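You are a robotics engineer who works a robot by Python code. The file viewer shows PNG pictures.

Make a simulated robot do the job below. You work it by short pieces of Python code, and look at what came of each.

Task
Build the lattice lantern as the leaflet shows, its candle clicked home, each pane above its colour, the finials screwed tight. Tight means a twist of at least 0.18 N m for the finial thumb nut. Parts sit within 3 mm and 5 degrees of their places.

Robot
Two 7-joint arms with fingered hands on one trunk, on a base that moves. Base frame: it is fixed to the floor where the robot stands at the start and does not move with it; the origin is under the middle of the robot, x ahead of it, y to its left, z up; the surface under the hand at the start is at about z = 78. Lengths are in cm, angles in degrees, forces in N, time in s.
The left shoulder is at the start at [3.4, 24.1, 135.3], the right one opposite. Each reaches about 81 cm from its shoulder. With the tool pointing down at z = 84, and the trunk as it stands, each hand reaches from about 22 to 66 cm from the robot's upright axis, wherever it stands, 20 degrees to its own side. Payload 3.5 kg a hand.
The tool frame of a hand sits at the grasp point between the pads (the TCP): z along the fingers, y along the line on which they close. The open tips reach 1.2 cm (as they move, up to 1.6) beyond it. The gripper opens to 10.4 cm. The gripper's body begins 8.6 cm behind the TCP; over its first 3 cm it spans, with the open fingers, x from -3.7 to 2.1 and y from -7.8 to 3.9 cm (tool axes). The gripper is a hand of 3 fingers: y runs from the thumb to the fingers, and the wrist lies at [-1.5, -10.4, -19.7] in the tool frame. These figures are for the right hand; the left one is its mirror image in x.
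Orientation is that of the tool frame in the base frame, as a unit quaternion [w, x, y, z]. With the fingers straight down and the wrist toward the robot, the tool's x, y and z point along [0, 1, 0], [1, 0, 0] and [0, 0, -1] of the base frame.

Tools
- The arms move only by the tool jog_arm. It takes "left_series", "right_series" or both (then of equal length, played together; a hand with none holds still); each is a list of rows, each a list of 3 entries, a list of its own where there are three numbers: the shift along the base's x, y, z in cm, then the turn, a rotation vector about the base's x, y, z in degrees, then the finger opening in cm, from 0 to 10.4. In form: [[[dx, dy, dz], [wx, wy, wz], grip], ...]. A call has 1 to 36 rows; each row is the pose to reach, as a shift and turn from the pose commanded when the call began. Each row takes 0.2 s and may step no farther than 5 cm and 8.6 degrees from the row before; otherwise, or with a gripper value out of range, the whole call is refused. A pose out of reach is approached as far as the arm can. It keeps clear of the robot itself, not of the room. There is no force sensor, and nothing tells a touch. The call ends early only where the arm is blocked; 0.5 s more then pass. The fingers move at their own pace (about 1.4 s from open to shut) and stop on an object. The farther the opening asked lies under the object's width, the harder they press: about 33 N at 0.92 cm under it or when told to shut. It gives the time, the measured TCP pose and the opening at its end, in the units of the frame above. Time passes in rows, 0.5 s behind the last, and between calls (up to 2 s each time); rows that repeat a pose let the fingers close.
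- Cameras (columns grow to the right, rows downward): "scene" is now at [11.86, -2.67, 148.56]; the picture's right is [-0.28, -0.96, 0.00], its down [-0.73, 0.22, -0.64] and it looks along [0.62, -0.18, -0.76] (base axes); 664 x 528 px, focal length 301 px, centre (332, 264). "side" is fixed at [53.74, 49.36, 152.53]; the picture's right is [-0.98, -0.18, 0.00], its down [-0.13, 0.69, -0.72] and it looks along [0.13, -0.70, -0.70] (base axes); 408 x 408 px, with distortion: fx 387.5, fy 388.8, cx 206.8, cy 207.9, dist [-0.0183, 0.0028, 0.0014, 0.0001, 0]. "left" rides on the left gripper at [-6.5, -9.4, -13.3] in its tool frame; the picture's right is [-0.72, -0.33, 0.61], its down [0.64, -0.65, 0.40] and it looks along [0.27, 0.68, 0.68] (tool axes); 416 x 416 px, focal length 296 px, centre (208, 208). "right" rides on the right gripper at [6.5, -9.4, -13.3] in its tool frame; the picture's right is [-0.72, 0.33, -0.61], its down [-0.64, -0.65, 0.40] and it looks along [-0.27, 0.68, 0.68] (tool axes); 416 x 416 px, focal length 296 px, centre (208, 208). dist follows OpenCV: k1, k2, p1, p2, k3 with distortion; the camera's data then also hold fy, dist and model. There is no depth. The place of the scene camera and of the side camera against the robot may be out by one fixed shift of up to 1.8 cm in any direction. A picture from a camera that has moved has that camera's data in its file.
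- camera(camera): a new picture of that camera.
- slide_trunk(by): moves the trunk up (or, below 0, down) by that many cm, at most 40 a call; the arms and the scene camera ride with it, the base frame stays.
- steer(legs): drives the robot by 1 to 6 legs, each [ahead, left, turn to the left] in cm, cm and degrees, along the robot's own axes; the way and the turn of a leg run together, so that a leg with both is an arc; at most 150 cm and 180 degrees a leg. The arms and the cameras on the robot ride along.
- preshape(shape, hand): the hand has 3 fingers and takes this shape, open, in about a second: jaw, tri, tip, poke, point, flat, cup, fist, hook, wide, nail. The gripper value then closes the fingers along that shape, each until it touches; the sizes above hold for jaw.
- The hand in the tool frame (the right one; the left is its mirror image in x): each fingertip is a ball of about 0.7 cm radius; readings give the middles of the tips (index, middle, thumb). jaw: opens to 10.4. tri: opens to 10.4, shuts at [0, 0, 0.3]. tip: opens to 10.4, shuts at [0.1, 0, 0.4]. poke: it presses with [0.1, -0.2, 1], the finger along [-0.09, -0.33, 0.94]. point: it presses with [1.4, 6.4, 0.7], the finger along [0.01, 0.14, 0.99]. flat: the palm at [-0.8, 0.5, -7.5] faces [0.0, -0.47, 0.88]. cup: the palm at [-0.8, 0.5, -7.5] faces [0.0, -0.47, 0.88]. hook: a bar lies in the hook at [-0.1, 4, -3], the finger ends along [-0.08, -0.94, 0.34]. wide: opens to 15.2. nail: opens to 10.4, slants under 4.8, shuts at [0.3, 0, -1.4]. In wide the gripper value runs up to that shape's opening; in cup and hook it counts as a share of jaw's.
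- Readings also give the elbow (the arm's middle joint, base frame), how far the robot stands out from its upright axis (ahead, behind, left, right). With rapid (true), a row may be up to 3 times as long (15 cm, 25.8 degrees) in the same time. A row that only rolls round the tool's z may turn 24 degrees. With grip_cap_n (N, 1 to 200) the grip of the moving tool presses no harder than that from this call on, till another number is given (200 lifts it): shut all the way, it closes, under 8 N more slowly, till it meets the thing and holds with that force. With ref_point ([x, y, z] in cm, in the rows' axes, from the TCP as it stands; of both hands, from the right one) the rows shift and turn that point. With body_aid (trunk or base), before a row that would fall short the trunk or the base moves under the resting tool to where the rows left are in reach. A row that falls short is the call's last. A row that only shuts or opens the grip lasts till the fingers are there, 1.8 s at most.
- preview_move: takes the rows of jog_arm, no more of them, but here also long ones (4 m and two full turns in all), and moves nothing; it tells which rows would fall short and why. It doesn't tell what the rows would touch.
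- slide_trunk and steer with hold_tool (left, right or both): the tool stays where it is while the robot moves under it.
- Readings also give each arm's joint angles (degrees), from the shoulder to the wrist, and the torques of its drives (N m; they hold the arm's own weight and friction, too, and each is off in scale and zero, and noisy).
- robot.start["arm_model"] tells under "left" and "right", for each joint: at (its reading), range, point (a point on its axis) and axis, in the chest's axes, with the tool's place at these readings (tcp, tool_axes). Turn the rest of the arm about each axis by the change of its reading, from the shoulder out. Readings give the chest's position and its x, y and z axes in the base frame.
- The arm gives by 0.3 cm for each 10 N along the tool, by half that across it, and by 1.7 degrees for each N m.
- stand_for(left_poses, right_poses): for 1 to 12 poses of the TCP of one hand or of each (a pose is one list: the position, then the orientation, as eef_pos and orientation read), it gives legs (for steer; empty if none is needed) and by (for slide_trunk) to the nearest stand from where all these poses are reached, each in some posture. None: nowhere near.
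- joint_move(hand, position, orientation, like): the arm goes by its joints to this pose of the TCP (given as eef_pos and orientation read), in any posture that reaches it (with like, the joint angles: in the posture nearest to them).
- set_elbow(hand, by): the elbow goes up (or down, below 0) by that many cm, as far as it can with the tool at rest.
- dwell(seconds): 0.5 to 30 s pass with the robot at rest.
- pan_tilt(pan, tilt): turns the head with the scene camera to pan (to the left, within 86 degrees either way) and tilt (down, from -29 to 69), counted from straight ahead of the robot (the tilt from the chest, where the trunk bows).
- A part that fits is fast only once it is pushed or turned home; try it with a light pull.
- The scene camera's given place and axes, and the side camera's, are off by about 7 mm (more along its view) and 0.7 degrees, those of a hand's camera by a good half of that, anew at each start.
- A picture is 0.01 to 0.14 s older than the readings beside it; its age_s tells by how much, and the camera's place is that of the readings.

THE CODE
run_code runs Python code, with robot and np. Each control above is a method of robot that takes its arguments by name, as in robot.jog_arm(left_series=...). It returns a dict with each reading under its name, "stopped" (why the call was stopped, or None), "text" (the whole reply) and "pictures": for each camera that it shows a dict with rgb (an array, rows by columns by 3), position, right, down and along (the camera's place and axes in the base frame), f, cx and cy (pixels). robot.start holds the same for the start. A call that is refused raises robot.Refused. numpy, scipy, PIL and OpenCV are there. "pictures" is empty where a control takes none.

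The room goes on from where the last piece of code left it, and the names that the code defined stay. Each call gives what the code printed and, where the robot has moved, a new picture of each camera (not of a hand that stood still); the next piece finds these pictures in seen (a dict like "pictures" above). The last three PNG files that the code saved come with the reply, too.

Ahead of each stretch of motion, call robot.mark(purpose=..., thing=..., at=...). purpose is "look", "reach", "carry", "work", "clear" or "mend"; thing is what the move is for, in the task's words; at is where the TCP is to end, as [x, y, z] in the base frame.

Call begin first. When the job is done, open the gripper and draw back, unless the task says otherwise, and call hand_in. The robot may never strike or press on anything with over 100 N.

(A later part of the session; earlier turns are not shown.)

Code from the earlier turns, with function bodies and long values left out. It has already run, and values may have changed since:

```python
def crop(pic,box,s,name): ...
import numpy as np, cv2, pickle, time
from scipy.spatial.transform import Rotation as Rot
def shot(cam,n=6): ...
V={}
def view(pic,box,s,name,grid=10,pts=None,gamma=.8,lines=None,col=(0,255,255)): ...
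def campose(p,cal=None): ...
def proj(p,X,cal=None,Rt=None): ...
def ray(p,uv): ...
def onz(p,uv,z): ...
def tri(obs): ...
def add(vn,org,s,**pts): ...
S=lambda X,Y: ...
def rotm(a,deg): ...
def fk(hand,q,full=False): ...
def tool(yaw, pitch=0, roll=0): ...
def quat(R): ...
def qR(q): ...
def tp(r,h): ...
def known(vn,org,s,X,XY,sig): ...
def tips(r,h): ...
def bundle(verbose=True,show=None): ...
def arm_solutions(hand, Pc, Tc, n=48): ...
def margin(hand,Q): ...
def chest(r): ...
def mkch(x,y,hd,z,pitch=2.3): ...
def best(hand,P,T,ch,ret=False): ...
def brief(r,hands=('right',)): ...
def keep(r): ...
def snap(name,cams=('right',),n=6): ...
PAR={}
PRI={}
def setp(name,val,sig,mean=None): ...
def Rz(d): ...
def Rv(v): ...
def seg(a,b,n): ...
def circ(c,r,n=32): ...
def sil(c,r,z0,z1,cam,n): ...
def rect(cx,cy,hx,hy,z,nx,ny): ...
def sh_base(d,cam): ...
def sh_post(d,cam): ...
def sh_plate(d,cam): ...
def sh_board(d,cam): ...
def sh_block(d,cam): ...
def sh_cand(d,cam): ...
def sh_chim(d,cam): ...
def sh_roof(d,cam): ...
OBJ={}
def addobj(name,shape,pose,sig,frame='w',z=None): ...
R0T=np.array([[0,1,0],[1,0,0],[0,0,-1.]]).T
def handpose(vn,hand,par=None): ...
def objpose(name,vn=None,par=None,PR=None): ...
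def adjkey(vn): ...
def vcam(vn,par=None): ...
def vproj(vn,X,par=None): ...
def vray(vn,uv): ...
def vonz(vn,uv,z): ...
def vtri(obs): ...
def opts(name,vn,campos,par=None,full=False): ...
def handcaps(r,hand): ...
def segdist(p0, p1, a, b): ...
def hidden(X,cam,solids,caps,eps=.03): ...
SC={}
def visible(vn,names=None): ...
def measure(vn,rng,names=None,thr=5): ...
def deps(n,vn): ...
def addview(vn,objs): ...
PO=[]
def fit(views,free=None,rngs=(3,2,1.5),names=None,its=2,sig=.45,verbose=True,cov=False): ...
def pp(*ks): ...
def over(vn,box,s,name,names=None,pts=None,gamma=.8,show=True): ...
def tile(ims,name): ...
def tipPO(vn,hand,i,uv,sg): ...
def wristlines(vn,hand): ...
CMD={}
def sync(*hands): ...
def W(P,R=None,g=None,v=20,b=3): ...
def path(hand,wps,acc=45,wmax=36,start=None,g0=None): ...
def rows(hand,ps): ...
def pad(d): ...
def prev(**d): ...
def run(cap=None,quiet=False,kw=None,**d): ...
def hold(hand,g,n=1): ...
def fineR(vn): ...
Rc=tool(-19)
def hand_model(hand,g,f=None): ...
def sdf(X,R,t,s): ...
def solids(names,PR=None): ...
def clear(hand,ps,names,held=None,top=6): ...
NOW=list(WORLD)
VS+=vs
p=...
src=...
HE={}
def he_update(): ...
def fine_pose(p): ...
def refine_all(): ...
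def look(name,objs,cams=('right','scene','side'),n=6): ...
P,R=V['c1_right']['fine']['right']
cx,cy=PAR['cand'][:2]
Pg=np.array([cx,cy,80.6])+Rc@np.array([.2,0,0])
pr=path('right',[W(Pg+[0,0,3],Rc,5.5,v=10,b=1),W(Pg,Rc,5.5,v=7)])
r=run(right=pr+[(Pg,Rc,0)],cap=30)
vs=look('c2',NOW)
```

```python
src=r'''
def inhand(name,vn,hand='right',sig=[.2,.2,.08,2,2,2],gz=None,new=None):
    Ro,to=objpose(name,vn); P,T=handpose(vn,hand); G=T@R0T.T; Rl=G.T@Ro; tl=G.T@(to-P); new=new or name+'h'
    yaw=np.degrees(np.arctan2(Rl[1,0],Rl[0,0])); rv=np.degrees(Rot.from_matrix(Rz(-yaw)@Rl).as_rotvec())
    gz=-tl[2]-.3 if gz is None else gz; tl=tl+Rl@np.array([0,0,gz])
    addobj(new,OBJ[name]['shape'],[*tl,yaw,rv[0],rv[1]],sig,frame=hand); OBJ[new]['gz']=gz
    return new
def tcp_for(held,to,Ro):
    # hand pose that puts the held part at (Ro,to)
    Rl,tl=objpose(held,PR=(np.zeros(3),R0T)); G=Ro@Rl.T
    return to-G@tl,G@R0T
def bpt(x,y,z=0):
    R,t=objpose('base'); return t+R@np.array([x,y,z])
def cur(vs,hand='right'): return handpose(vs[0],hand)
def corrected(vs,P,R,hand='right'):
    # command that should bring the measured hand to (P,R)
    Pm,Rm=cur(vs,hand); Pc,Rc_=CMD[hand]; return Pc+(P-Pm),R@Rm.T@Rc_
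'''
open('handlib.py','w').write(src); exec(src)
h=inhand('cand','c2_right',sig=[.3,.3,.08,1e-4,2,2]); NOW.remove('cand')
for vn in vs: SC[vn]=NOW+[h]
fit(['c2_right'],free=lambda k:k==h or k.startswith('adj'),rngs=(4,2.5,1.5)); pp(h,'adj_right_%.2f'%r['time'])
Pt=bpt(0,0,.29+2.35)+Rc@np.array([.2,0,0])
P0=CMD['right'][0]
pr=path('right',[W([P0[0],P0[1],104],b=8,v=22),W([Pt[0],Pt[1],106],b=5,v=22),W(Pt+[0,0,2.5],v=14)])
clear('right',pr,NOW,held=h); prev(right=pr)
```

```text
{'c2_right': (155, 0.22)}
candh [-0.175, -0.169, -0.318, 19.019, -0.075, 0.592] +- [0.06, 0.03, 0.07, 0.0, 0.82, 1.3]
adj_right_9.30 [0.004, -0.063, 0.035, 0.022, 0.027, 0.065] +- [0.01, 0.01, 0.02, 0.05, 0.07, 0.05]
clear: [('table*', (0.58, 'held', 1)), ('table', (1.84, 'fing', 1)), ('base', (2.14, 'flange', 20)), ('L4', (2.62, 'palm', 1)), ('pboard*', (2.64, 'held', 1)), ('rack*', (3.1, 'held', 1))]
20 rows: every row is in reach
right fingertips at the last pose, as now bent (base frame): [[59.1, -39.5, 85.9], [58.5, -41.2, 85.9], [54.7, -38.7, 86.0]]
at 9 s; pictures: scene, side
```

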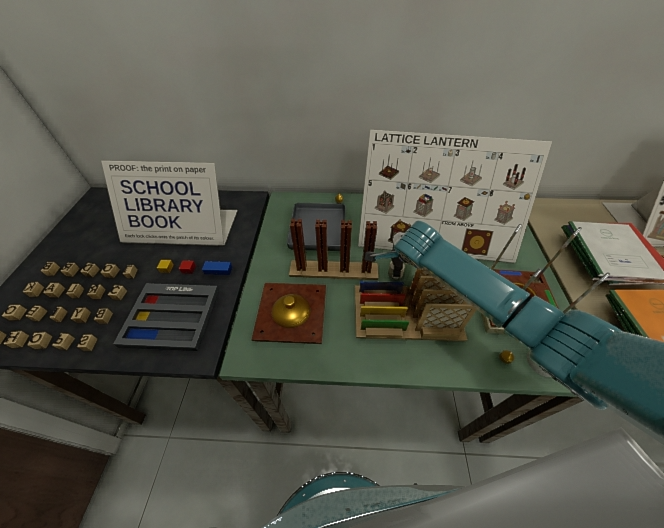

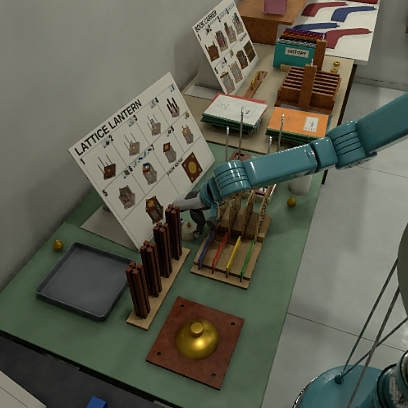

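```python
Rl,tl=objpose(h,PR=(np.zeros(3),Rc)); Pt=bpt(0,0,.29)-tl; print(Pt)
pr=path('right',[W([P0[0],P0[1],104],b=8,v=22),W([Pt[0],Pt[1],106],b=5,v=22),W(Pt+[0,0,2.5],v=14)])
clear('right',pr,NOW,held=h)
robot.mark(purpose='carry',thing='candle',at=Pt.round(1).tolist())
r=run(right=pr)
vs=look('c3',NOW+[h])
over('c3_right',(0,0,416,416),3,'a.png')
```

```text
[ 57.17 -39.51  83.82]
clear: [('table*', (0.58, 'held', 1)), ('table', (1.84, 'fing', 1)), ('base', (2.1, 'flange', 20)), ('L4', (2.62, 'palm', 1)), ('pboard*', (2.64, 'held', 1)), ('rack*', (3.1, 'held', 1))]
t=13.8 stopped=None 
 right P=[ 57.07 -39.44  86.28] yaw=-19.06 zaxis=[0.005, 0.003, -1.0] w=2.35 tips=[[0.78, 1.93, 0.41], [-0.94, 1.93, 0.43], [0.13, -2.36, 0.31]]
  q=[-10.7, 40.0, 21.0, 100.5, 30.4, -61.2, 20.8] tau=[3.28, 9.55, 4.5, 4.92, -0.36, 0.64, -0.12] elbow=[18.98, -35.41, 104.93]
 robot=[11.0, 8.26, 8.3] chest=[13.78, 8.79, 127.37]
  err right [-0.1   0.07 -0.04] [ 0.2  -0.28 -0.06]
fine right [ 57.13 -39.54  86.27] -cmd [-0.04 -0.03 -0.05] [ 0.14 -0.32  0.13]
at 14 s; pictures: scene, right, side, a.png
```

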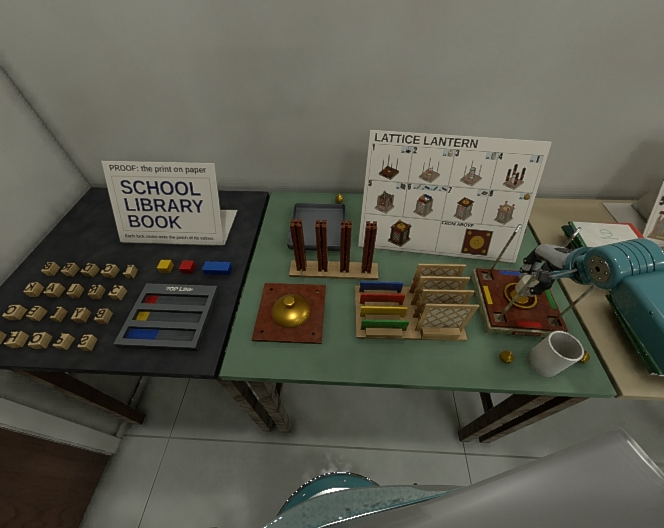

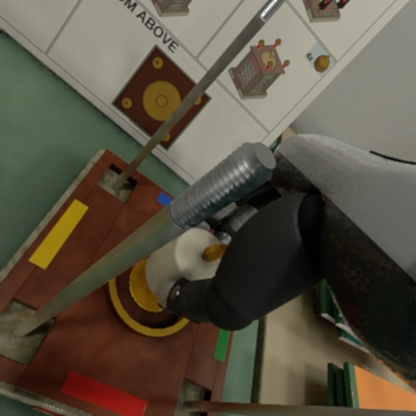

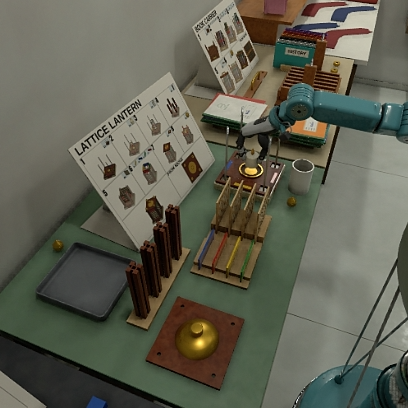

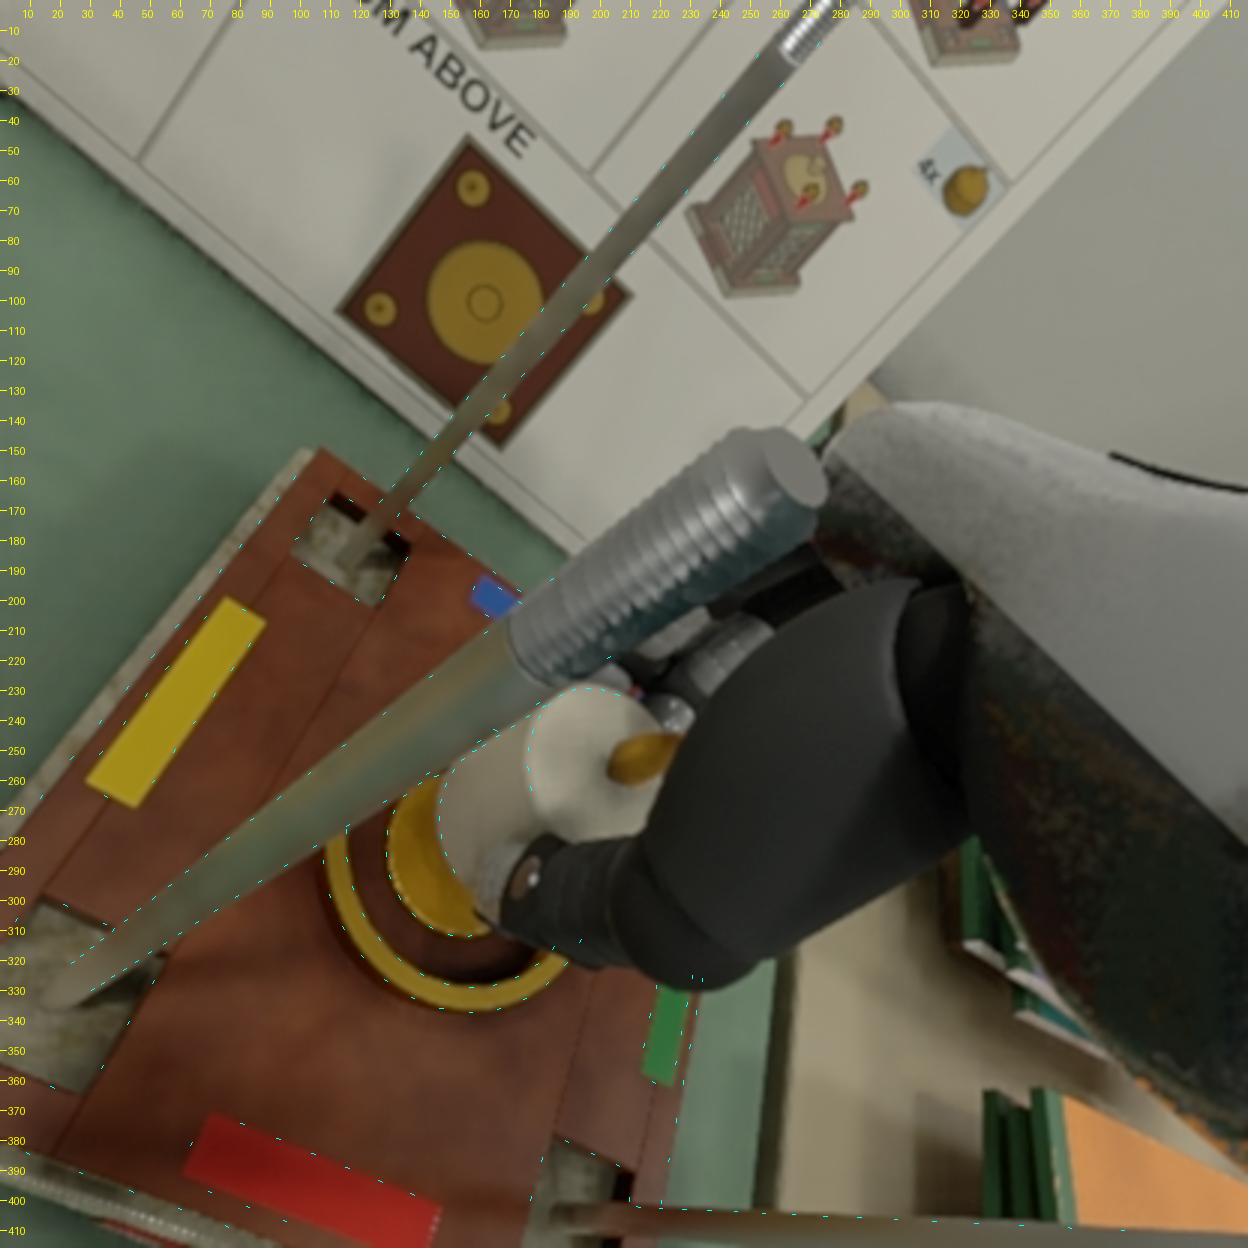

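```python
def rodtip(sx,sy): return lambda par:[sx*par['d_base'][0],sy*par['d_base'][0],par['d_base'][12]]
PO.append(('c3_right','base',rodtip(-1,1),np.array([796/3,468/3]),1.0))
VS+=['c2_right','c3_right','c3_scene','c3_side']
h2=inhand('candh','c3_right',sig=[.2,.2,.08,1e-4,2,2],new='candh2',gz=OBJ['candh']['gz'])
for vn in vs: SC[vn]=NOW+[h2]
fit(['c3_right'],free=lambda k:k.startswith('adj') or k==h2,rngs=(4,3))
fit(VS,rngs=(2.5,2,1.5,1.5)); pp(*[k for k in PAR if k.startswith(('cal','adj_r','z','d_p','d_l','d_ca','d_ba','cand','base','P1'))])
over('c3_right',(0,120,300,416),4,'a.png',pts=[vproj('c3_right',bpt(*rodtip(-1,1)(PAR)))])
Ro,to=objpose(h2,'c3_right'); print(to,to-bpt(0,0),Ro[:,2])
```

```text
{'c3_right': (244, 0.36)}
{'s0_scene': (1041, 0.16), 's0_side': (1680, 0.15), 's0_left': (1079, 0.22), 's0_right': (748, 0.16), 's1_scene': (1635, 0.15), 's1_side': (1644, 0.15), 's1_left': (585, 0.17), 's1_right': (625, 0.21), 'c1_right': (251, 0.2), 'c1_scene': (1189, 0.19), 'c1_side': (1296, 0.17), 'c2_right': (156, 0.17), 'c3_right': (243, 0.2), 'c3_scene': (1626, 0.14), 'c3_side': (1598, 0.15)}
cal_scene [-0.692, 0.538, -0.405, -0.542, -0.769, -0.231] +- [0.09, 0.1, 0.09, 0.08, 0.08, 0.08]
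cal_side [-0.107, 0.587, -1.363, 0.137, 0.143, -0.206] +- [0.12, 0.1, 0.12, 0.06, 0.07, 0.06]
cal_left [-0.059, -0.267, -0.616, -0.208, 0.064, 0.057] +- [0.08, 0.08, 0.08, 0.11, 0.1, 0.1]
cal_right [0.402, 0.129, -0.537, -0.148, 0.237, 0.384] +- [0.05, 0.05, 0.07, 0.07, 0.06, 0.07]
zt [78.111] +- [0.08]
zr [0.637] +- [0.05]
zp [0.851] +- [0.05]
d_base [5.787, 7.972, 1.263, 7.068, 2.518, 0.527, 3.513, 3.039, 0.809, 1.899, 0.259, 0.272, 17.085, 0.7] +- [0.01, 0.01, 0.01, 0.01, 0.02, 0.01, 0.01, 0.01, 0.03, 0.02, 0.04, 0.0, 0.04, 0.0]
d_post [1.17, 0.237, 0.617, 0.33, 15.938] +- [0.0, 0.0, 0.01, 0.01, 0.03]
d_lat [0.205, 5.114, 10.99] +- [0.0, 0.01, 0.04]
d_pane [0.19, 5.08, 3.938] +- [0.0, 0.01, 0.04]
d_pboard [2.494, 11.486] +- [0.01, 0.02]
d_cand [1.883, 3.346] +- [0.01, 0.05]
base [56.986, -39.564, 81.166, -12.955, 0.0, 0.0] +- [0.06, 0.06, 0.07, 0.08, 0.0, 0.0]
P1 [71.677, -6.501, 0.0, -10.527, -0.033, -0.135] +- [0.06, 0.05, 0.0, 0.31, 0.06, 0.09]
cand [70.124, -14.036, 0.0, 0.0, 0.0, 0.0] +- [0.06, 0.06, 0.0, 0.0, 0.0, 0.0]
adj_right_0.00 [-0.031, -0.017, 0.05, -0.026, -0.006, -0.024] +- [0.04, 0.04, 0.04, 0.06, 0.07, 0.05]
adj_right_3.40 [0.073, 0.017, -0.019, -0.012, -0.058, 0.013] +- [0.03, 0.03, 0.03, 0.06, 0.07, 0.05]
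adj_right_6.40 [-0.058, 0.027, -0.051, -0.008, -0.018, -0.004] +- [0.03, 0.03, 0.03, 0.06, 0.07, 0.06]
adj_right_9.30 [0.004, -0.031, 0.019, 0.008, 0.023, 0.053] +- [0.03, 0.03, 0.03, 0.07, 0.08, 0.07]
candh [-0.147, -0.105, -0.318, 19.019, -0.485, 0.212] +- [0.08, 0.06, 0.08, 0.0, 0.89, 1.3]
adj_right_13.80 [-0.022, 0.041, -0.01, 0.079, 0.025, -0.068] +- [0.03, 0.03, 0.03, 0.07, 0.07, 0.07]
candh2 [-0.12, -0.018, -0.319, 19.018, 0.054, 0.541] +- [0.07, 0.06, 0.07, 0.0, 0.61, 0.99]
[ 56.98 -39.46  83.9 ] [-0.    0.1   2.74] [ 0. -0.  1.]
at 14 s; pictures: a.png
```

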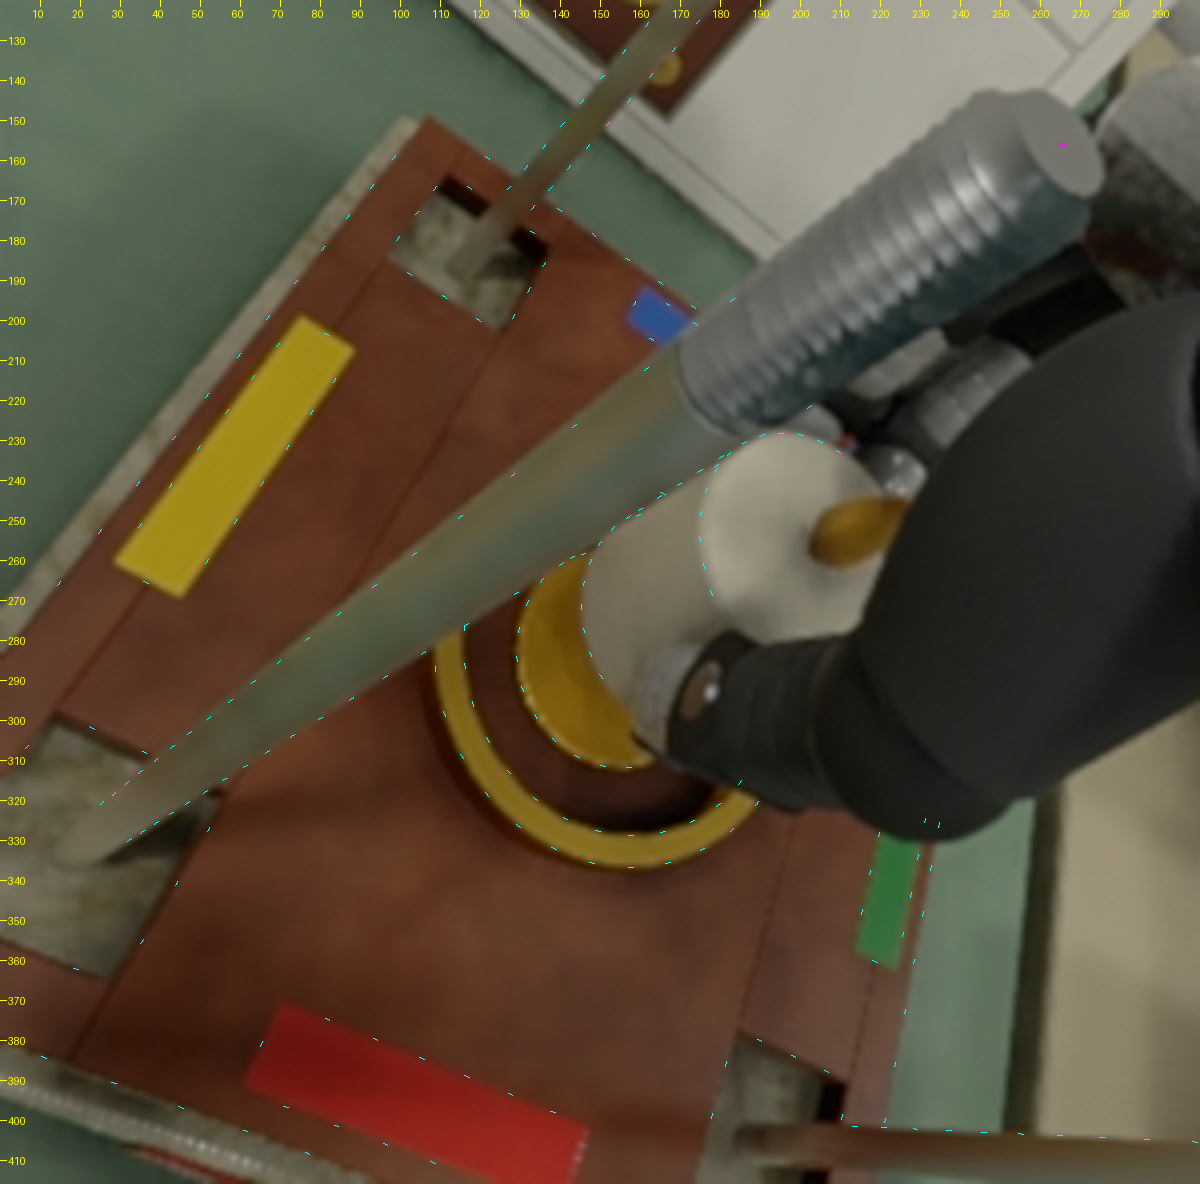

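```python
Pc=CMD['right'][0]; Pseat=Pc+(bpt(0,0,.26)-to); print(Pseat)
pr=path('right',[W(Pseat+[0,0,.3],v=6,b=.1),W(Pseat-[0,0,.8],v=1.5)])
clear('right',pr,NOW)
robot.mark(purpose='work',thing='candle, click home',at=Pseat.round(1).tolist())
r=run(right=pr+[pr[-1]])
h3=inhand(h2,'c3_right',sig=[.2,.2,.3,1e-4,2,2],new='candh3',gz=OBJ['candh']['gz'])
vs=look('c4',NOW+[h3])
fit(vs,free=lambda k:k.startswith('adj') or k==h3,rngs=(5,3,2,1.5)); pp(h3,adjkey(vs[0]))
Ro,to=objpose(h3,vs[0]); print(to,to-bpt(0,0),Ro[:,2])
over(vs[0],(80,150,300,370),5,'a.png')
```

```text
[ 57.18 -39.61  83.84]
clear: [('base', (1.11, 'fing', 6)), ('table', (3.67, 'fing', 6)), ('chim', (8.09, 'thumb', 6)), ('L1', (8.41, 'cam', 6)), ('L2', (9.09, 'cam', 6)), ('L3', (10.7, 'cam', 6))]
t=15.5 stopped=None 
 right P=[ 57.28 -39.51  83.94] yaw=-18.97 zaxis=[0.01, 0.003, -1.0] w=2.44 tips=[[0.52, 1.94, 0.41], [-1.08, 1.97, 0.26], [0.06, -2.47, 0.37]]
  q=[-9.6, 38.5, 19.0, 96.2, 29.3, -56.9, 19.5] tau=[0.45, 6.28, 0.91, 0.76, -0.45, -0.13, -0.28] elbow=[19.1, -34.59, 104.3]
 robot=[11.0, 8.27, 8.3] chest=[13.74, 8.8, 127.53]
  err right [0.1 0.1 0.9] [ 0.15 -0.6   0.04]
fine right [ 57.22 -39.48  83.94] -cmd [0.04 0.13 0.9 ] [ 0.11 -0.58  0.16]
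{'c4_right': (227, 0.27), 'c4_scene': (1592, 0.15), 'c4_side': (1576, 0.15)}
candh3 [-0.224, -0.137, -0.185, 19.019, -0.064, 0.442] +- [0.08, 0.04, 0.1, 0.0, 0.73, 1.0]
adj_right_15.50 [-0.021, 0.005, -0.046, 0.087, -0.047, 0.008] +- [0.01, 0.01, 0.02, 0.05, 0.06, 0.04]
[ 56.95 -39.53  81.66] [-0.03  0.04  0.5 ] [-0. -0.  1.]
at 16 s; pictures: scene, right, side, a.png
```

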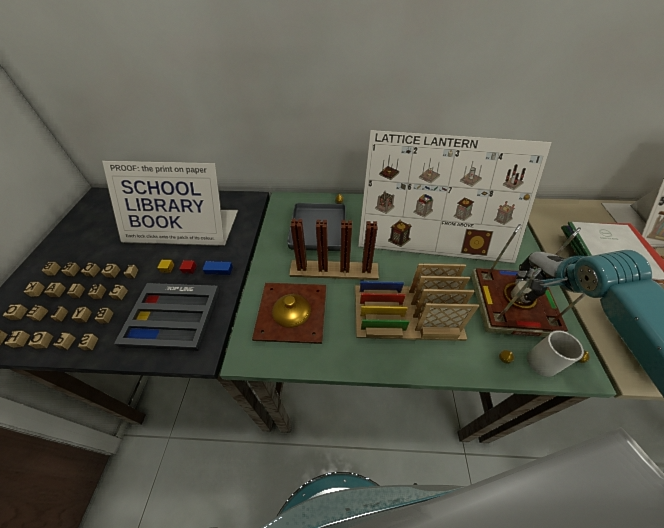

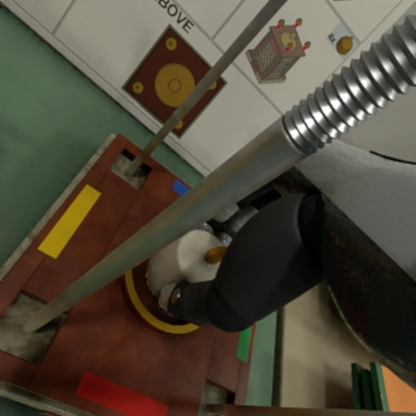

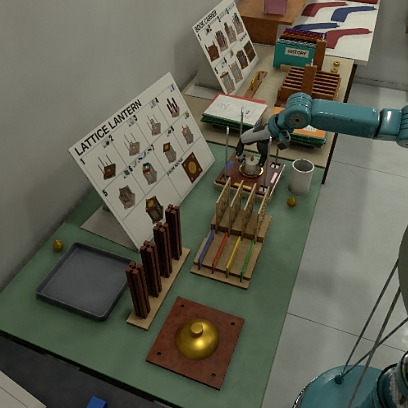

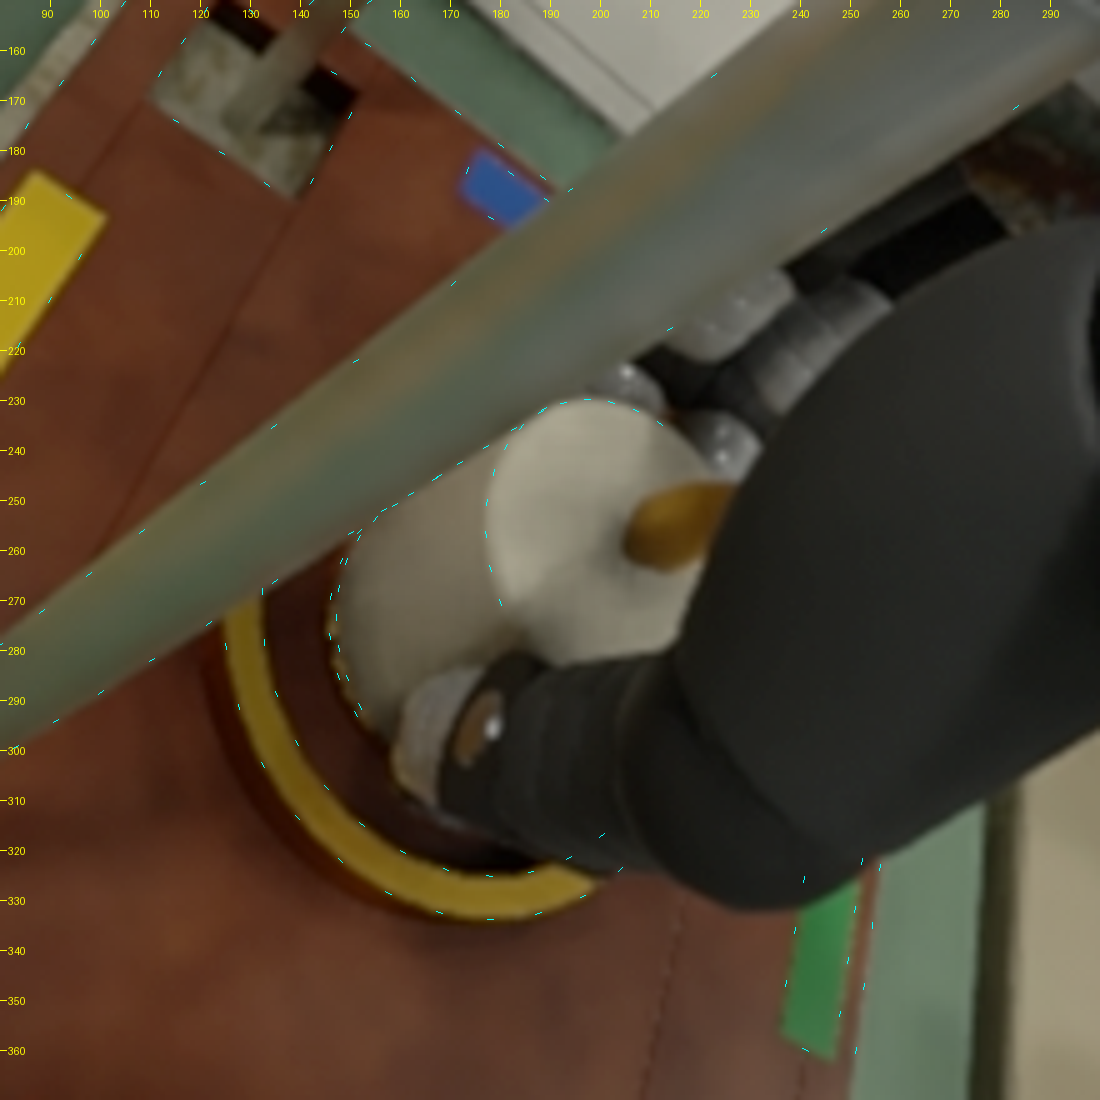

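```python
def jac(r,hand='right'):
    c,C=chest(r); P,T,pts,axs=fk(hand,r[hand+'_joint angles'],True)
    return np.array([np.r_[C@np.cross(a,(P-p)/100),C@a] for p,a in zip(pts,axs)])
def force(r0,r1,hand='right',full=False):
    J=jac(r1,hand); d=np.array(r1[hand+'_joint torques'])-np.array(r0[hand+'_joint torques']); w=1/np.array([.4,.4,.3,.3,.08,.08,.06])
    k=6 if full else 3
    F=np.linalg.lstsq(J[:,:k]*w[:,None],d*w,rcond=None)[0]; return F,d-J[:,:k]@F
print(force(V['c3_right']['r'],V['c4_right']['r']))
print(force(V['c3_right']['r'],V['c4_right']['r'],full=True))
tile([view(V['c4_side'],(230,145,275,190),14,None),view(V['c4_scene'],(495,270,545,320),12,None)],'a.png')
```

```text
(array([  4.76,  -1.73, -15.79]), array([ 0.65,  0.19, -0.32, -0.01, -0.01, -0.04, -0.07]))
(array([  8.4 ,  -1.61, -16.43,  -0.05,   0.7 ,  -0.02]), array([-0.01,  0.03, -0.01, -0.  ,  0.  ,  0.  ,  0.  ]))
at 16 s; pictures: a.png
```

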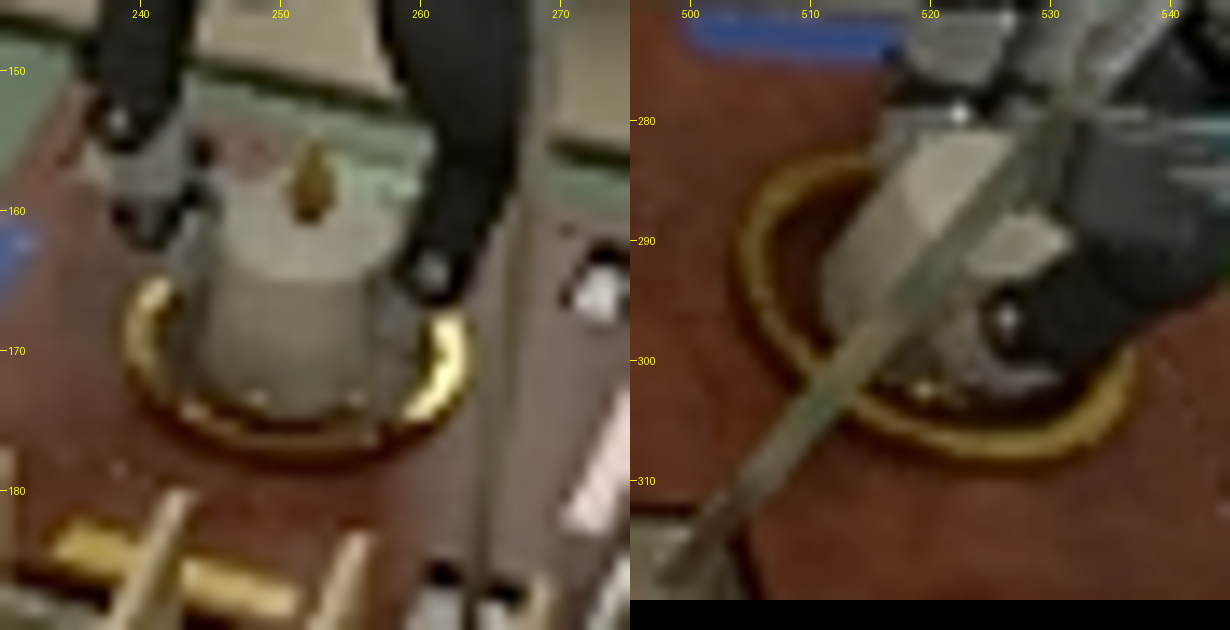

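```python
robot.mark(purpose='work',thing='candle, light pull',at=Pseat.round(1).tolist())
pr=path('right',[W([Pseat[0],Pseat[1],84.3],v=3)])
r=run(right=pr+[pr[-1]])
print(force(V['c3_right']['r'],r))
h4=inhand(h2,'c3_right',sig=[.2,.2,.3,1e-4,2,2],new='candh4',gz=OBJ['candh']['gz'])
vs=look('c5',NOW+[h4])
fit(vs,free=lambda k:k.startswith('adj') or k==h4,rngs=(5,3,2,1.5)); pp(h4,adjkey(vs[0]))
Ro,to=objpose(h4,vs[0]); print(to,to-bpt(0,0),Ro[:,2],cur(vs)[0])
tile([view(V['c4_right'],(110,210,220,340),6,None),view(V['c5_right'],(110,210,220,340),6,None)],'a.png')
```

```text
t=17.2 stopped=None 
 right P=[ 57.23 -39.45  83.95] yaw=-18.80 zaxis=[0.003, 0.007, -1.0] w=2.41 tips=[[0.52, 1.94, 0.41], [-1.08, 1.97, 0.26], [0.06, -2.47, 0.37]]
  q=[-9.9, 38.7, 19.3, 96.8, 29.7, -57.6, 19.6] tau=[3.82, 10.99, 6.07, 4.84, -1.04, 0.72, -0.25] elbow=[19.01, -34.74, 104.36]
 robot=[11.0, 8.26, 8.3] chest=[14.07, 8.82, 127.53]
  err right [ 0.05  0.16 -0.35] [ 0.39 -0.15  0.2 ]
(array([-0.67, -3.1 ,  2.42]), array([ 0.19, -0.17, -0.05,  0.07, -0.01, -0.01, -0.05]))
fine right [ 57.06 -39.48  84.02] -cmd [-0.12  0.13 -0.28] [ 0.43 -0.07  0.24]
{'c5_right': (223, 0.29), 'c5_scene': (1604, 0.15), 'c5_side': (1580, 0.15)}
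candh4 [-0.209, -0.139, -0.296, 19.019, 0.185, 0.415] +- [0.08, 0.04, 0.11, 0.0, 0.82, 1.13]
adj_right_17.20 [0.11, 0.02, -0.021, 0.083, -0.093, 0.049] +- [0.01, 0.01, 0.02, 0.05, 0.07, 0.04]
[ 56.92 -39.49  81.66] [-0.07  0.07  0.49] [ 0.   -0.01  1.  ] [ 57.17 -39.46  84.  ]
at 17 s; pictures: scene, side, a.png
```

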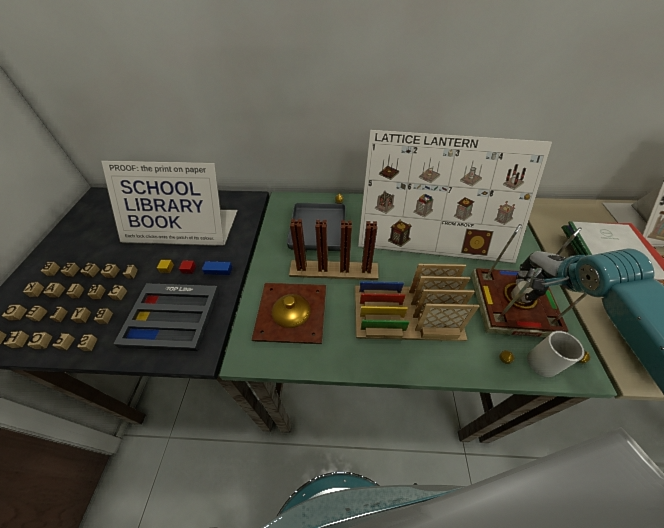

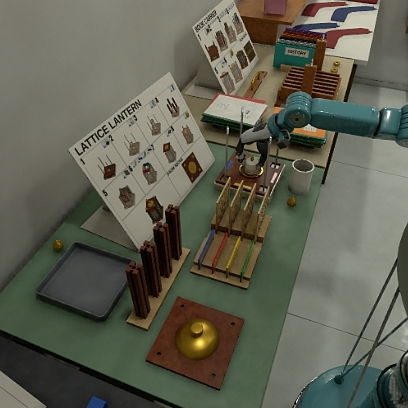

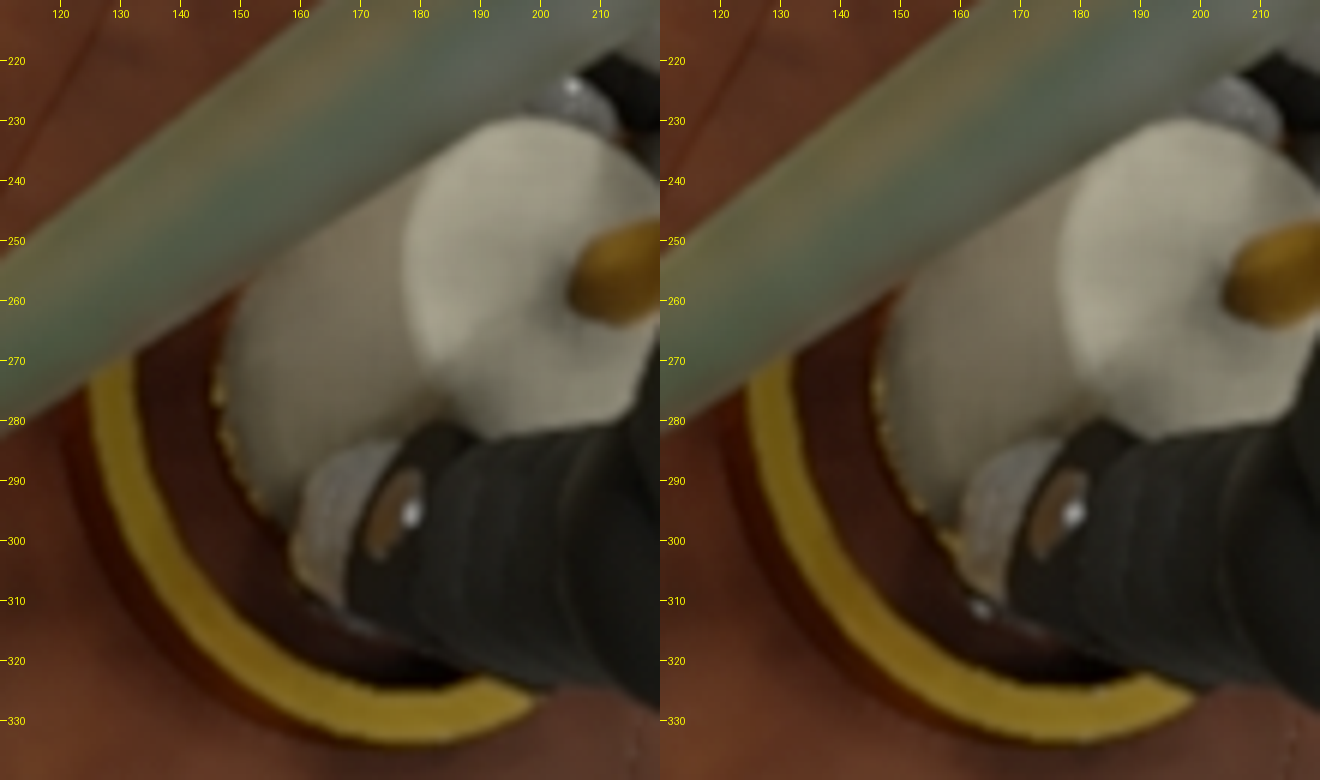

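```python
for k in PAR:
    if k.startswith('adj_right') or k.startswith('adj_left'): PRI[k]=(np.zeros(6),np.array([.06]*3+[.09]*3))
def addview(vn,objs):
    SC[vn]=list(objs); k=adjkey(vn)
    if k and k not in PAR: setp(k,np.zeros(6),[.06]*3+[.09]*3)
addobj('candB','cand',[*bpt(0,0,.35),0,0,0],[.1,.1,.2,1e-4,1e-4,1e-4]); NOW.append('candB')
Pc=CMD['right'][0]; P1_=np.array([57.2,-39.5,83.98])
Pch=np.array([*PAR['chim'][:2],85.3])+Rc@np.array([.12,.12,0])
p1=[(P1_,Rc,5.6)]
p2=path('right',[W(P1_+[0,0,7.5],g=7,b=3,v=14),W([Pch[0],Pch[1],91.5],g=8.2,b=3,v=18),W(Pch+[0,0,3],g=8.2,v=10)],start=(P1_,Rc),g0=5.6)
clear('right',p2,[n for n in NOW])
prev(right=p1+p2)
```

```text
clear: [('candB', (0.73, 'thumb', 1)), ('base', (1.1, 'palm', 6)), ('chim', (1.48, 'thumb', 9)), ('table', (5.37, 'fing', 1)), ('L1', (9.7, 'cam', 1)), ('leaflet', (10.15, 'fing', 1))]
10 rows: every row is in reach
right fingertips at the last pose, as now bent (base frame): [[44.7, -38.5, 87.9], [44.2, -40.0, 88.0], [40.4, -37.5, 87.9]]
at 17 s; pictures: scene, side
```

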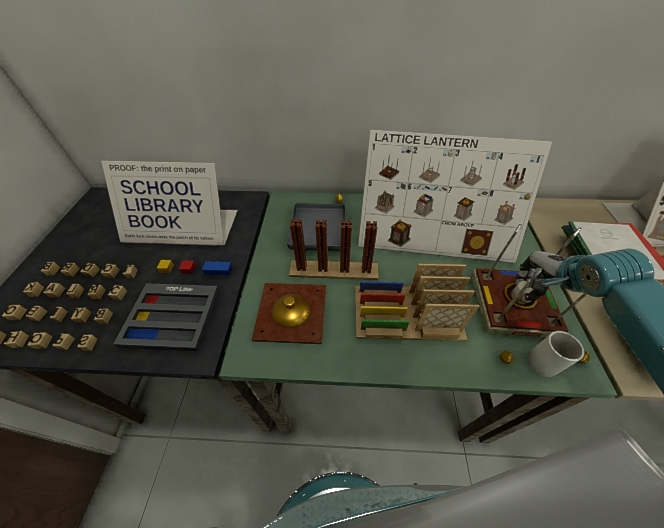

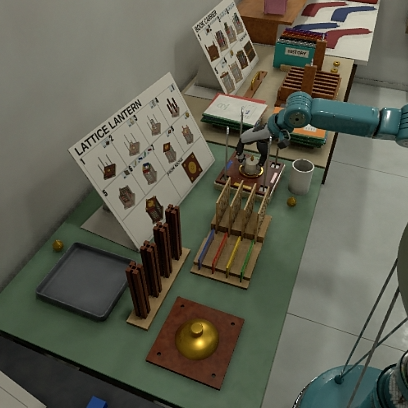

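```python
via=bpt(-9,.1); via[2]=92
p2=path('right',[W(P1_+[0,0,8],g=6.5,b=3,v=14),W(via,g=8.2,b=3,v=18),W([Pch[0],Pch[1],91.5],g=8.2,b=2,v=16),W(Pch+[0,0,3],g=8.2,v=10)],start=(P1_,Rc),g0=5.6)
clear('right',p2,NOW)
robot.mark(purpose='clear',thing='candle',at=P1_.round(1).tolist())
r=run(right=[(P1_,Rc,0),(P1_,Rc,5.6)],quiet=True)
robot.mark(purpose='reach',thing='chimney',at=Pch.round(1).tolist())
r=run(right=p2)
vs=look('h1',NOW); VS+=vs
fit(vs,free=lambda k:k.startswith('adj') or k in('chim','candB'),rngs=(4,2.5,1.5)); pp('chim','candB','base',adjkey(vs[0]))
over(vs[0],(0,0,416,416),3,'a.png')
```

```text
clear: [('candB', (0.67, 'thumb', 1)), ('chim', (1.48, 'thumb', 10)), ('base', (1.52, 'flange', 1)), ('table', (5.32, 'fing', 1)), ('L1', (9.66, 'cam', 1)), ('leaflet', (10.16, 'fing', 1))]
t=21.1 stopped=None 
 right P=[ 42.86 -38.3   88.41] yaw=-19.12 zaxis=[0.005, 0.003, -1.0] w=8.13 tips=[[0.47, 4.79, 0.38], [-1.07, 4.84, 0.4], [0.11, -4.86, 0.34]]
  q=[-39.6, 26.1, 40.9, 125.4, 34.9, -60.4, 16.1] tau=[-1.21, 5.56, 4.19, 4.33, -0.29, 0.6, -0.16] elbow=[4.53, -32.01, 106.82]
 robot=[11.0, 8.26, 8.3] chest=[13.93, 8.76, 127.41]
  err right [ 0.05 -0.04  0.11] [ 0.2  -0.28 -0.12]
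fine right [ 42.81 -38.25  88.22] -cmd [ 0.    0.   -0.08] [ 0.24 -0.24  0.04]
{'h1_right': (440, 0.21), 'h1_scene': (1671, 0.15), 'h1_side': (1682, 0.15)}
chim [42.665, -38.342, 0.0, 0.0, 0.0, 0.0] +- [0.02, 0.02, 0.0, 0.0, 0.0, 0.0]
candB [56.962, -39.552, 81.676, 0.0, 0.0, 0.0] +- [0.04, 0.04, 0.05, 0.0, 0.0, 0.0]
base [56.986, -39.564, 81.166, -12.955, 0.0, 0.0] +- [0.06, 0.06, 0.07, 0.08, 0.0, 0.0]
adj_right_21.10 [0.038, -0.018, 0.07, 0.018, -0.086, 0.039] +- [0.02, 0.01, 0.02, 0.05, 0.06, 0.05]
at 21 s; pictures: scene, right, side, a.png
```

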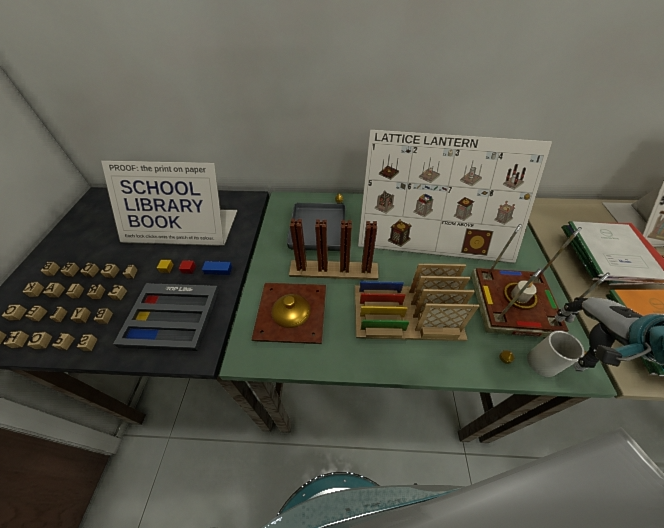

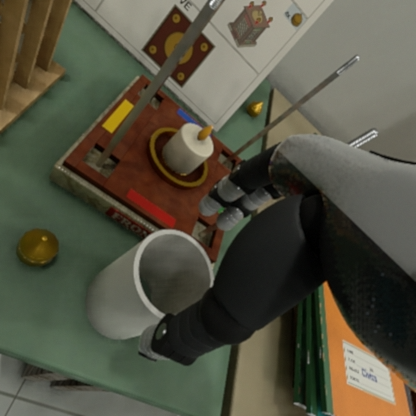

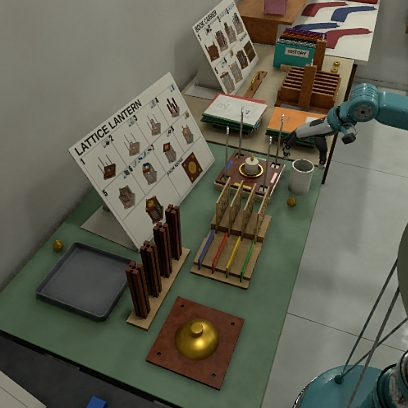

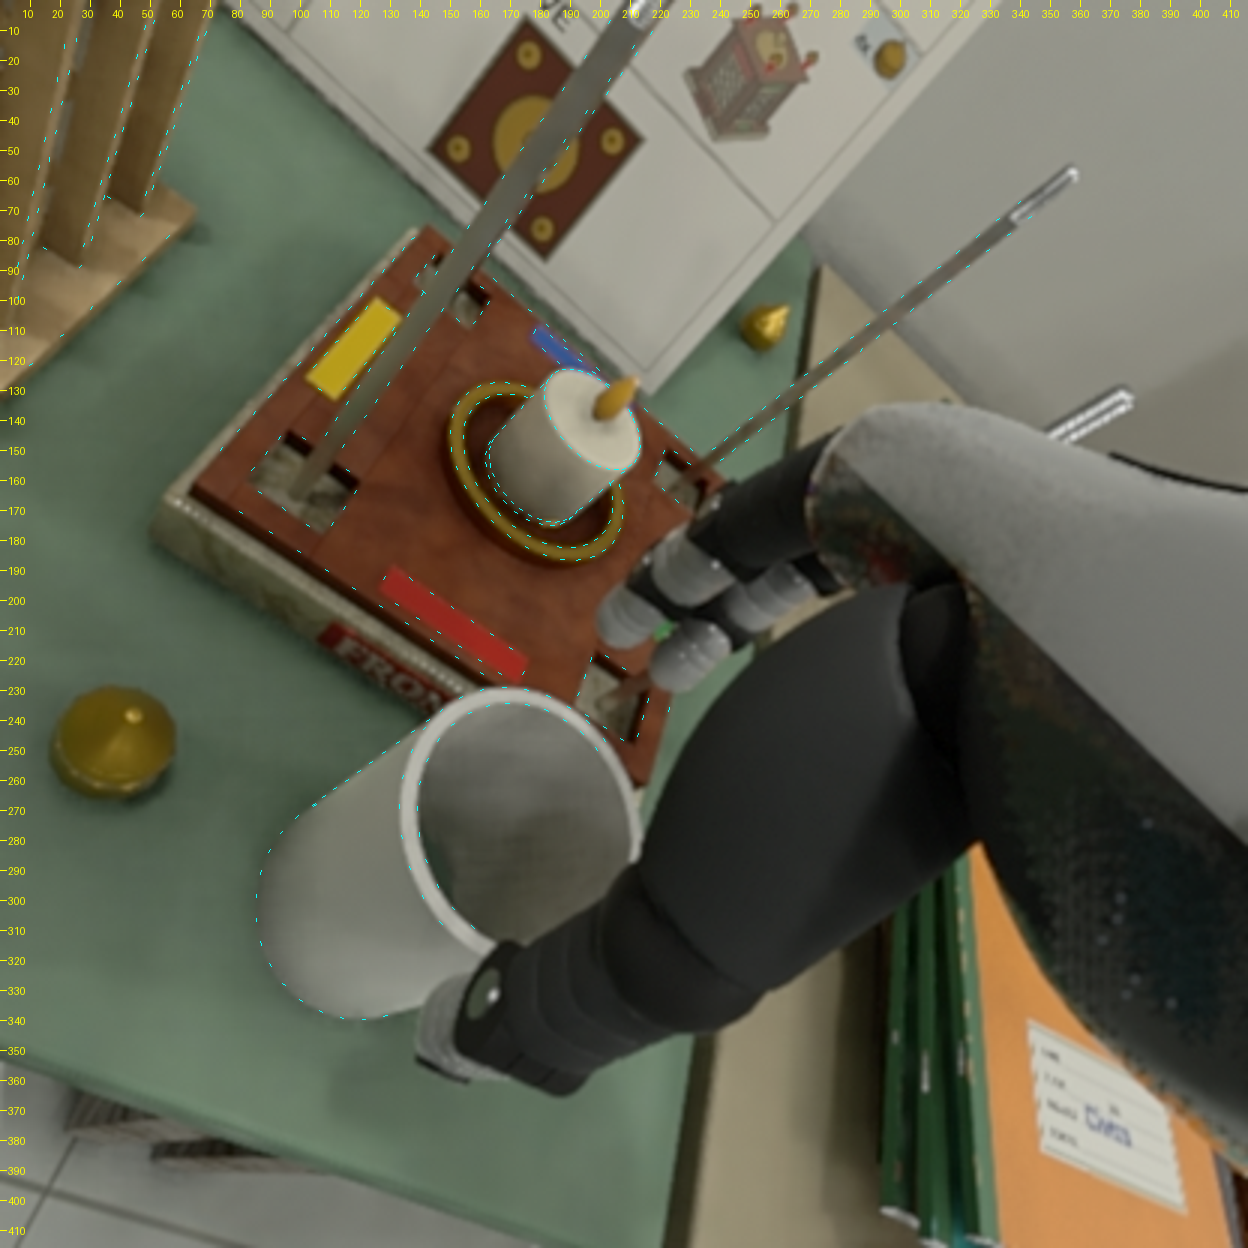

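```python
V['h1_right']['rgb']=shot('right',16)['rgb']; V['h1_right'].pop('sp',None)
tile([over('h1_right',(145,115,220,195),9,None,show=False,gamma=.6),over('h1_right',(145,115,220,195),9,None,gamma=.6)],'a.png')
tile([view(V['c1_right'],(100,250,180,325),8,None,gamma=.6),view(V['c3_right'],(105,250,190,340),7,None,gamma=.6)],'b.png')
view(V['h1_right'],(5,215,75,280),12,'c.png')
fit(VS,rngs=(2,1.5)); pp(*[k for k in PAR if k.startswith(('cal','adj_r','z','d_','cand','base','chim'))])
```

```text
{'s0_scene': (1042, 0.16), 's0_side': (1680, 0.15), 's0_left': (1080, 0.22), 's0_right': (749, 0.16), 's1_scene': (1632, 0.15), 's1_side': (1643, 0.16), 's1_left': (585, 0.17), 's1_right': (624, 0.2), 'c1_right': (252, 0.19), 'c1_scene': (1189, 0.18), 'c1_side': (1296, 0.17), 'c2_right': (157, 0.17), 'c3_right': (243, 0.2), 'c3_scene': (1626, 0.14), 'c3_side': (1598, 0.15), 'h1_right': (444, 0.18), 'h1_scene': (1670, 0.15), 'h1_side': (1681, 0.15)}
cal_scene [-0.694, 0.514, -0.405, -0.562, -0.778, -0.211] +- [0.09, 0.09, 0.09, 0.07, 0.07, 0.07]
cal_side [-0.129, 0.578, -1.363, 0.122, 0.152, -0.204] +- [0.12, 0.09, 0.12, 0.05, 0.07, 0.06]
cal_left [-0.059, -0.27, -0.599, -0.22, 0.053, 0.07] +- [0.08, 0.08, 0.08, 0.11, 0.1, 0.09]
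cal_right [0.401, 0.124, -0.539, -0.136, 0.237, 0.405] +- [0.05, 0.05, 0.07, 0.07, 0.06, 0.06]
zt [78.071] +- [0.07]
zr [0.673] +- [0.05]
zp [0.881] +- [0.05]
d_base [5.79, 7.974, 1.259, 7.068, 2.523, 0.528, 3.515, 3.039, 0.814, 1.901, 0.271, 0.272, 17.093, 0.7] +- [0.01, 0.01, 0.01, 0.01, 0.02, 0.01, 0.01, 0.01, 0.02, 0.02, 0.04, 0.0, 0.04, 0.0]
d_post [1.17, 0.237, 0.618, 0.329, 15.939] +- [0.0, 0.0, 0.01, 0.01, 0.03]
d_lat [0.205, 5.11, 10.979] +- [0.0, 0.01, 0.04]
d_pane [0.19, 5.079, 3.932] +- [0.0, 0.01, 0.04]
d_rack [6.639, 12.201] +- [0.03, 0.02]
d_pboard [2.494, 11.485] +- [0.01, 0.02]
d_cand [1.89, 3.373] +- [0.01, 0.04]
d_chim [3.018, 2.657, 8.387] +- [0.01, 0.01, 0.05]
d_roof [7.777, 0.677, 5.797, 0.346, 1.166, 5.02, 4.4] +- [0.01, 0.05, 0.01, 0.01, 0.03, 0.08, 0.0]
d_blkL [6.3, 3.8, 2.4] +- 0
d_blkP [6.3, 3.8, 1.6] +- 0
base [56.984, -39.559, 81.138, -12.982, 0.0, 0.0] +- [0.05, 0.05, 0.07, 0.08, 0.0, 0.0]
cand [70.125, -14.023, 0.0, 0.0, 0.0, 0.0] +- [0.06, 0.05, 0.0, 0.0, 0.0, 0.0]
chim [42.651, -38.325, 0.0, 0.0, 0.0, 0.0] +- [0.05, 0.06, 0.0, 0.0, 0.0, 0.0]
adj_right_0.00 [-0.045, -0.021, 0.045, -0.031, 0.012, -0.025] +- [0.04, 0.04, 0.04, 0.06, 0.06, 0.05]
adj_right_3.40 [0.074, 0.019, -0.033, -0.024, -0.03, 0.008] +- [0.03, 0.03, 0.03, 0.06, 0.06, 0.05]
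adj_right_6.40 [-0.062, 0.034, -0.065, -0.002, -0.01, -0.004] +- [0.03, 0.03, 0.03, 0.05, 0.07, 0.05]
adj_right_9.30 [0.001, -0.023, 0.005, 0.009, 0.024, 0.048] +- [0.03, 0.03, 0.03, 0.06, 0.07, 0.06]
candh [-0.149, -0.105, -0.327, 19.019, -0.691, -0.043] +- [0.08, 0.06, 0.08, 0.0, 0.89, 1.29]
adj_right_13.80 [-0.034, 0.044, -0.031, 0.059, 0.037, -0.086] +- [0.03, 0.03, 0.03, 0.06, 0.06, 0.06]
candh2 [-0.117, -0.019, -0.326, 19.018, -0.142, 0.36] +- [0.07, 0.05, 0.07, 0.0, 0.58, 0.97]
candh3 [-0.224, -0.137, -0.185, 19.019, -0.064, 0.442] +- [0.08, 0.04, 0.1, 0.0, 0.73, 1.0]
adj_right_15.50 [-0.021, 0.005, -0.046, 0.087, -0.047, 0.008] +- [0.01, 0.01, 0.02, 0.05, 0.06, 0.04]
candh4 [-0.209, -0.139, -0.296, 19.019, 0.185, 0.415] +- [0.08, 0.04, 0.11, 0.0, 0.82, 1.13]
adj_right_17.20 [0.11, 0.02, -0.021, 0.083, -0.093, 0.049] +- [0.01, 0.01, 0.02, 0.05, 0.07, 0.04]
candB [56.96, -39.549, 81.627, 0.0, 0.0, 0.0] +- [0.06, 0.06, 0.08, 0.0, 0.0, 0.0]
adj_right_21.10 [0.017, -0.011, 0.054, 0.005, -0.071, 0.035] +- [0.03, 0.03, 0.03, 0.06, 0.07, 0.06]
at 21 s; pictures: a.png, b.png, c.png
```

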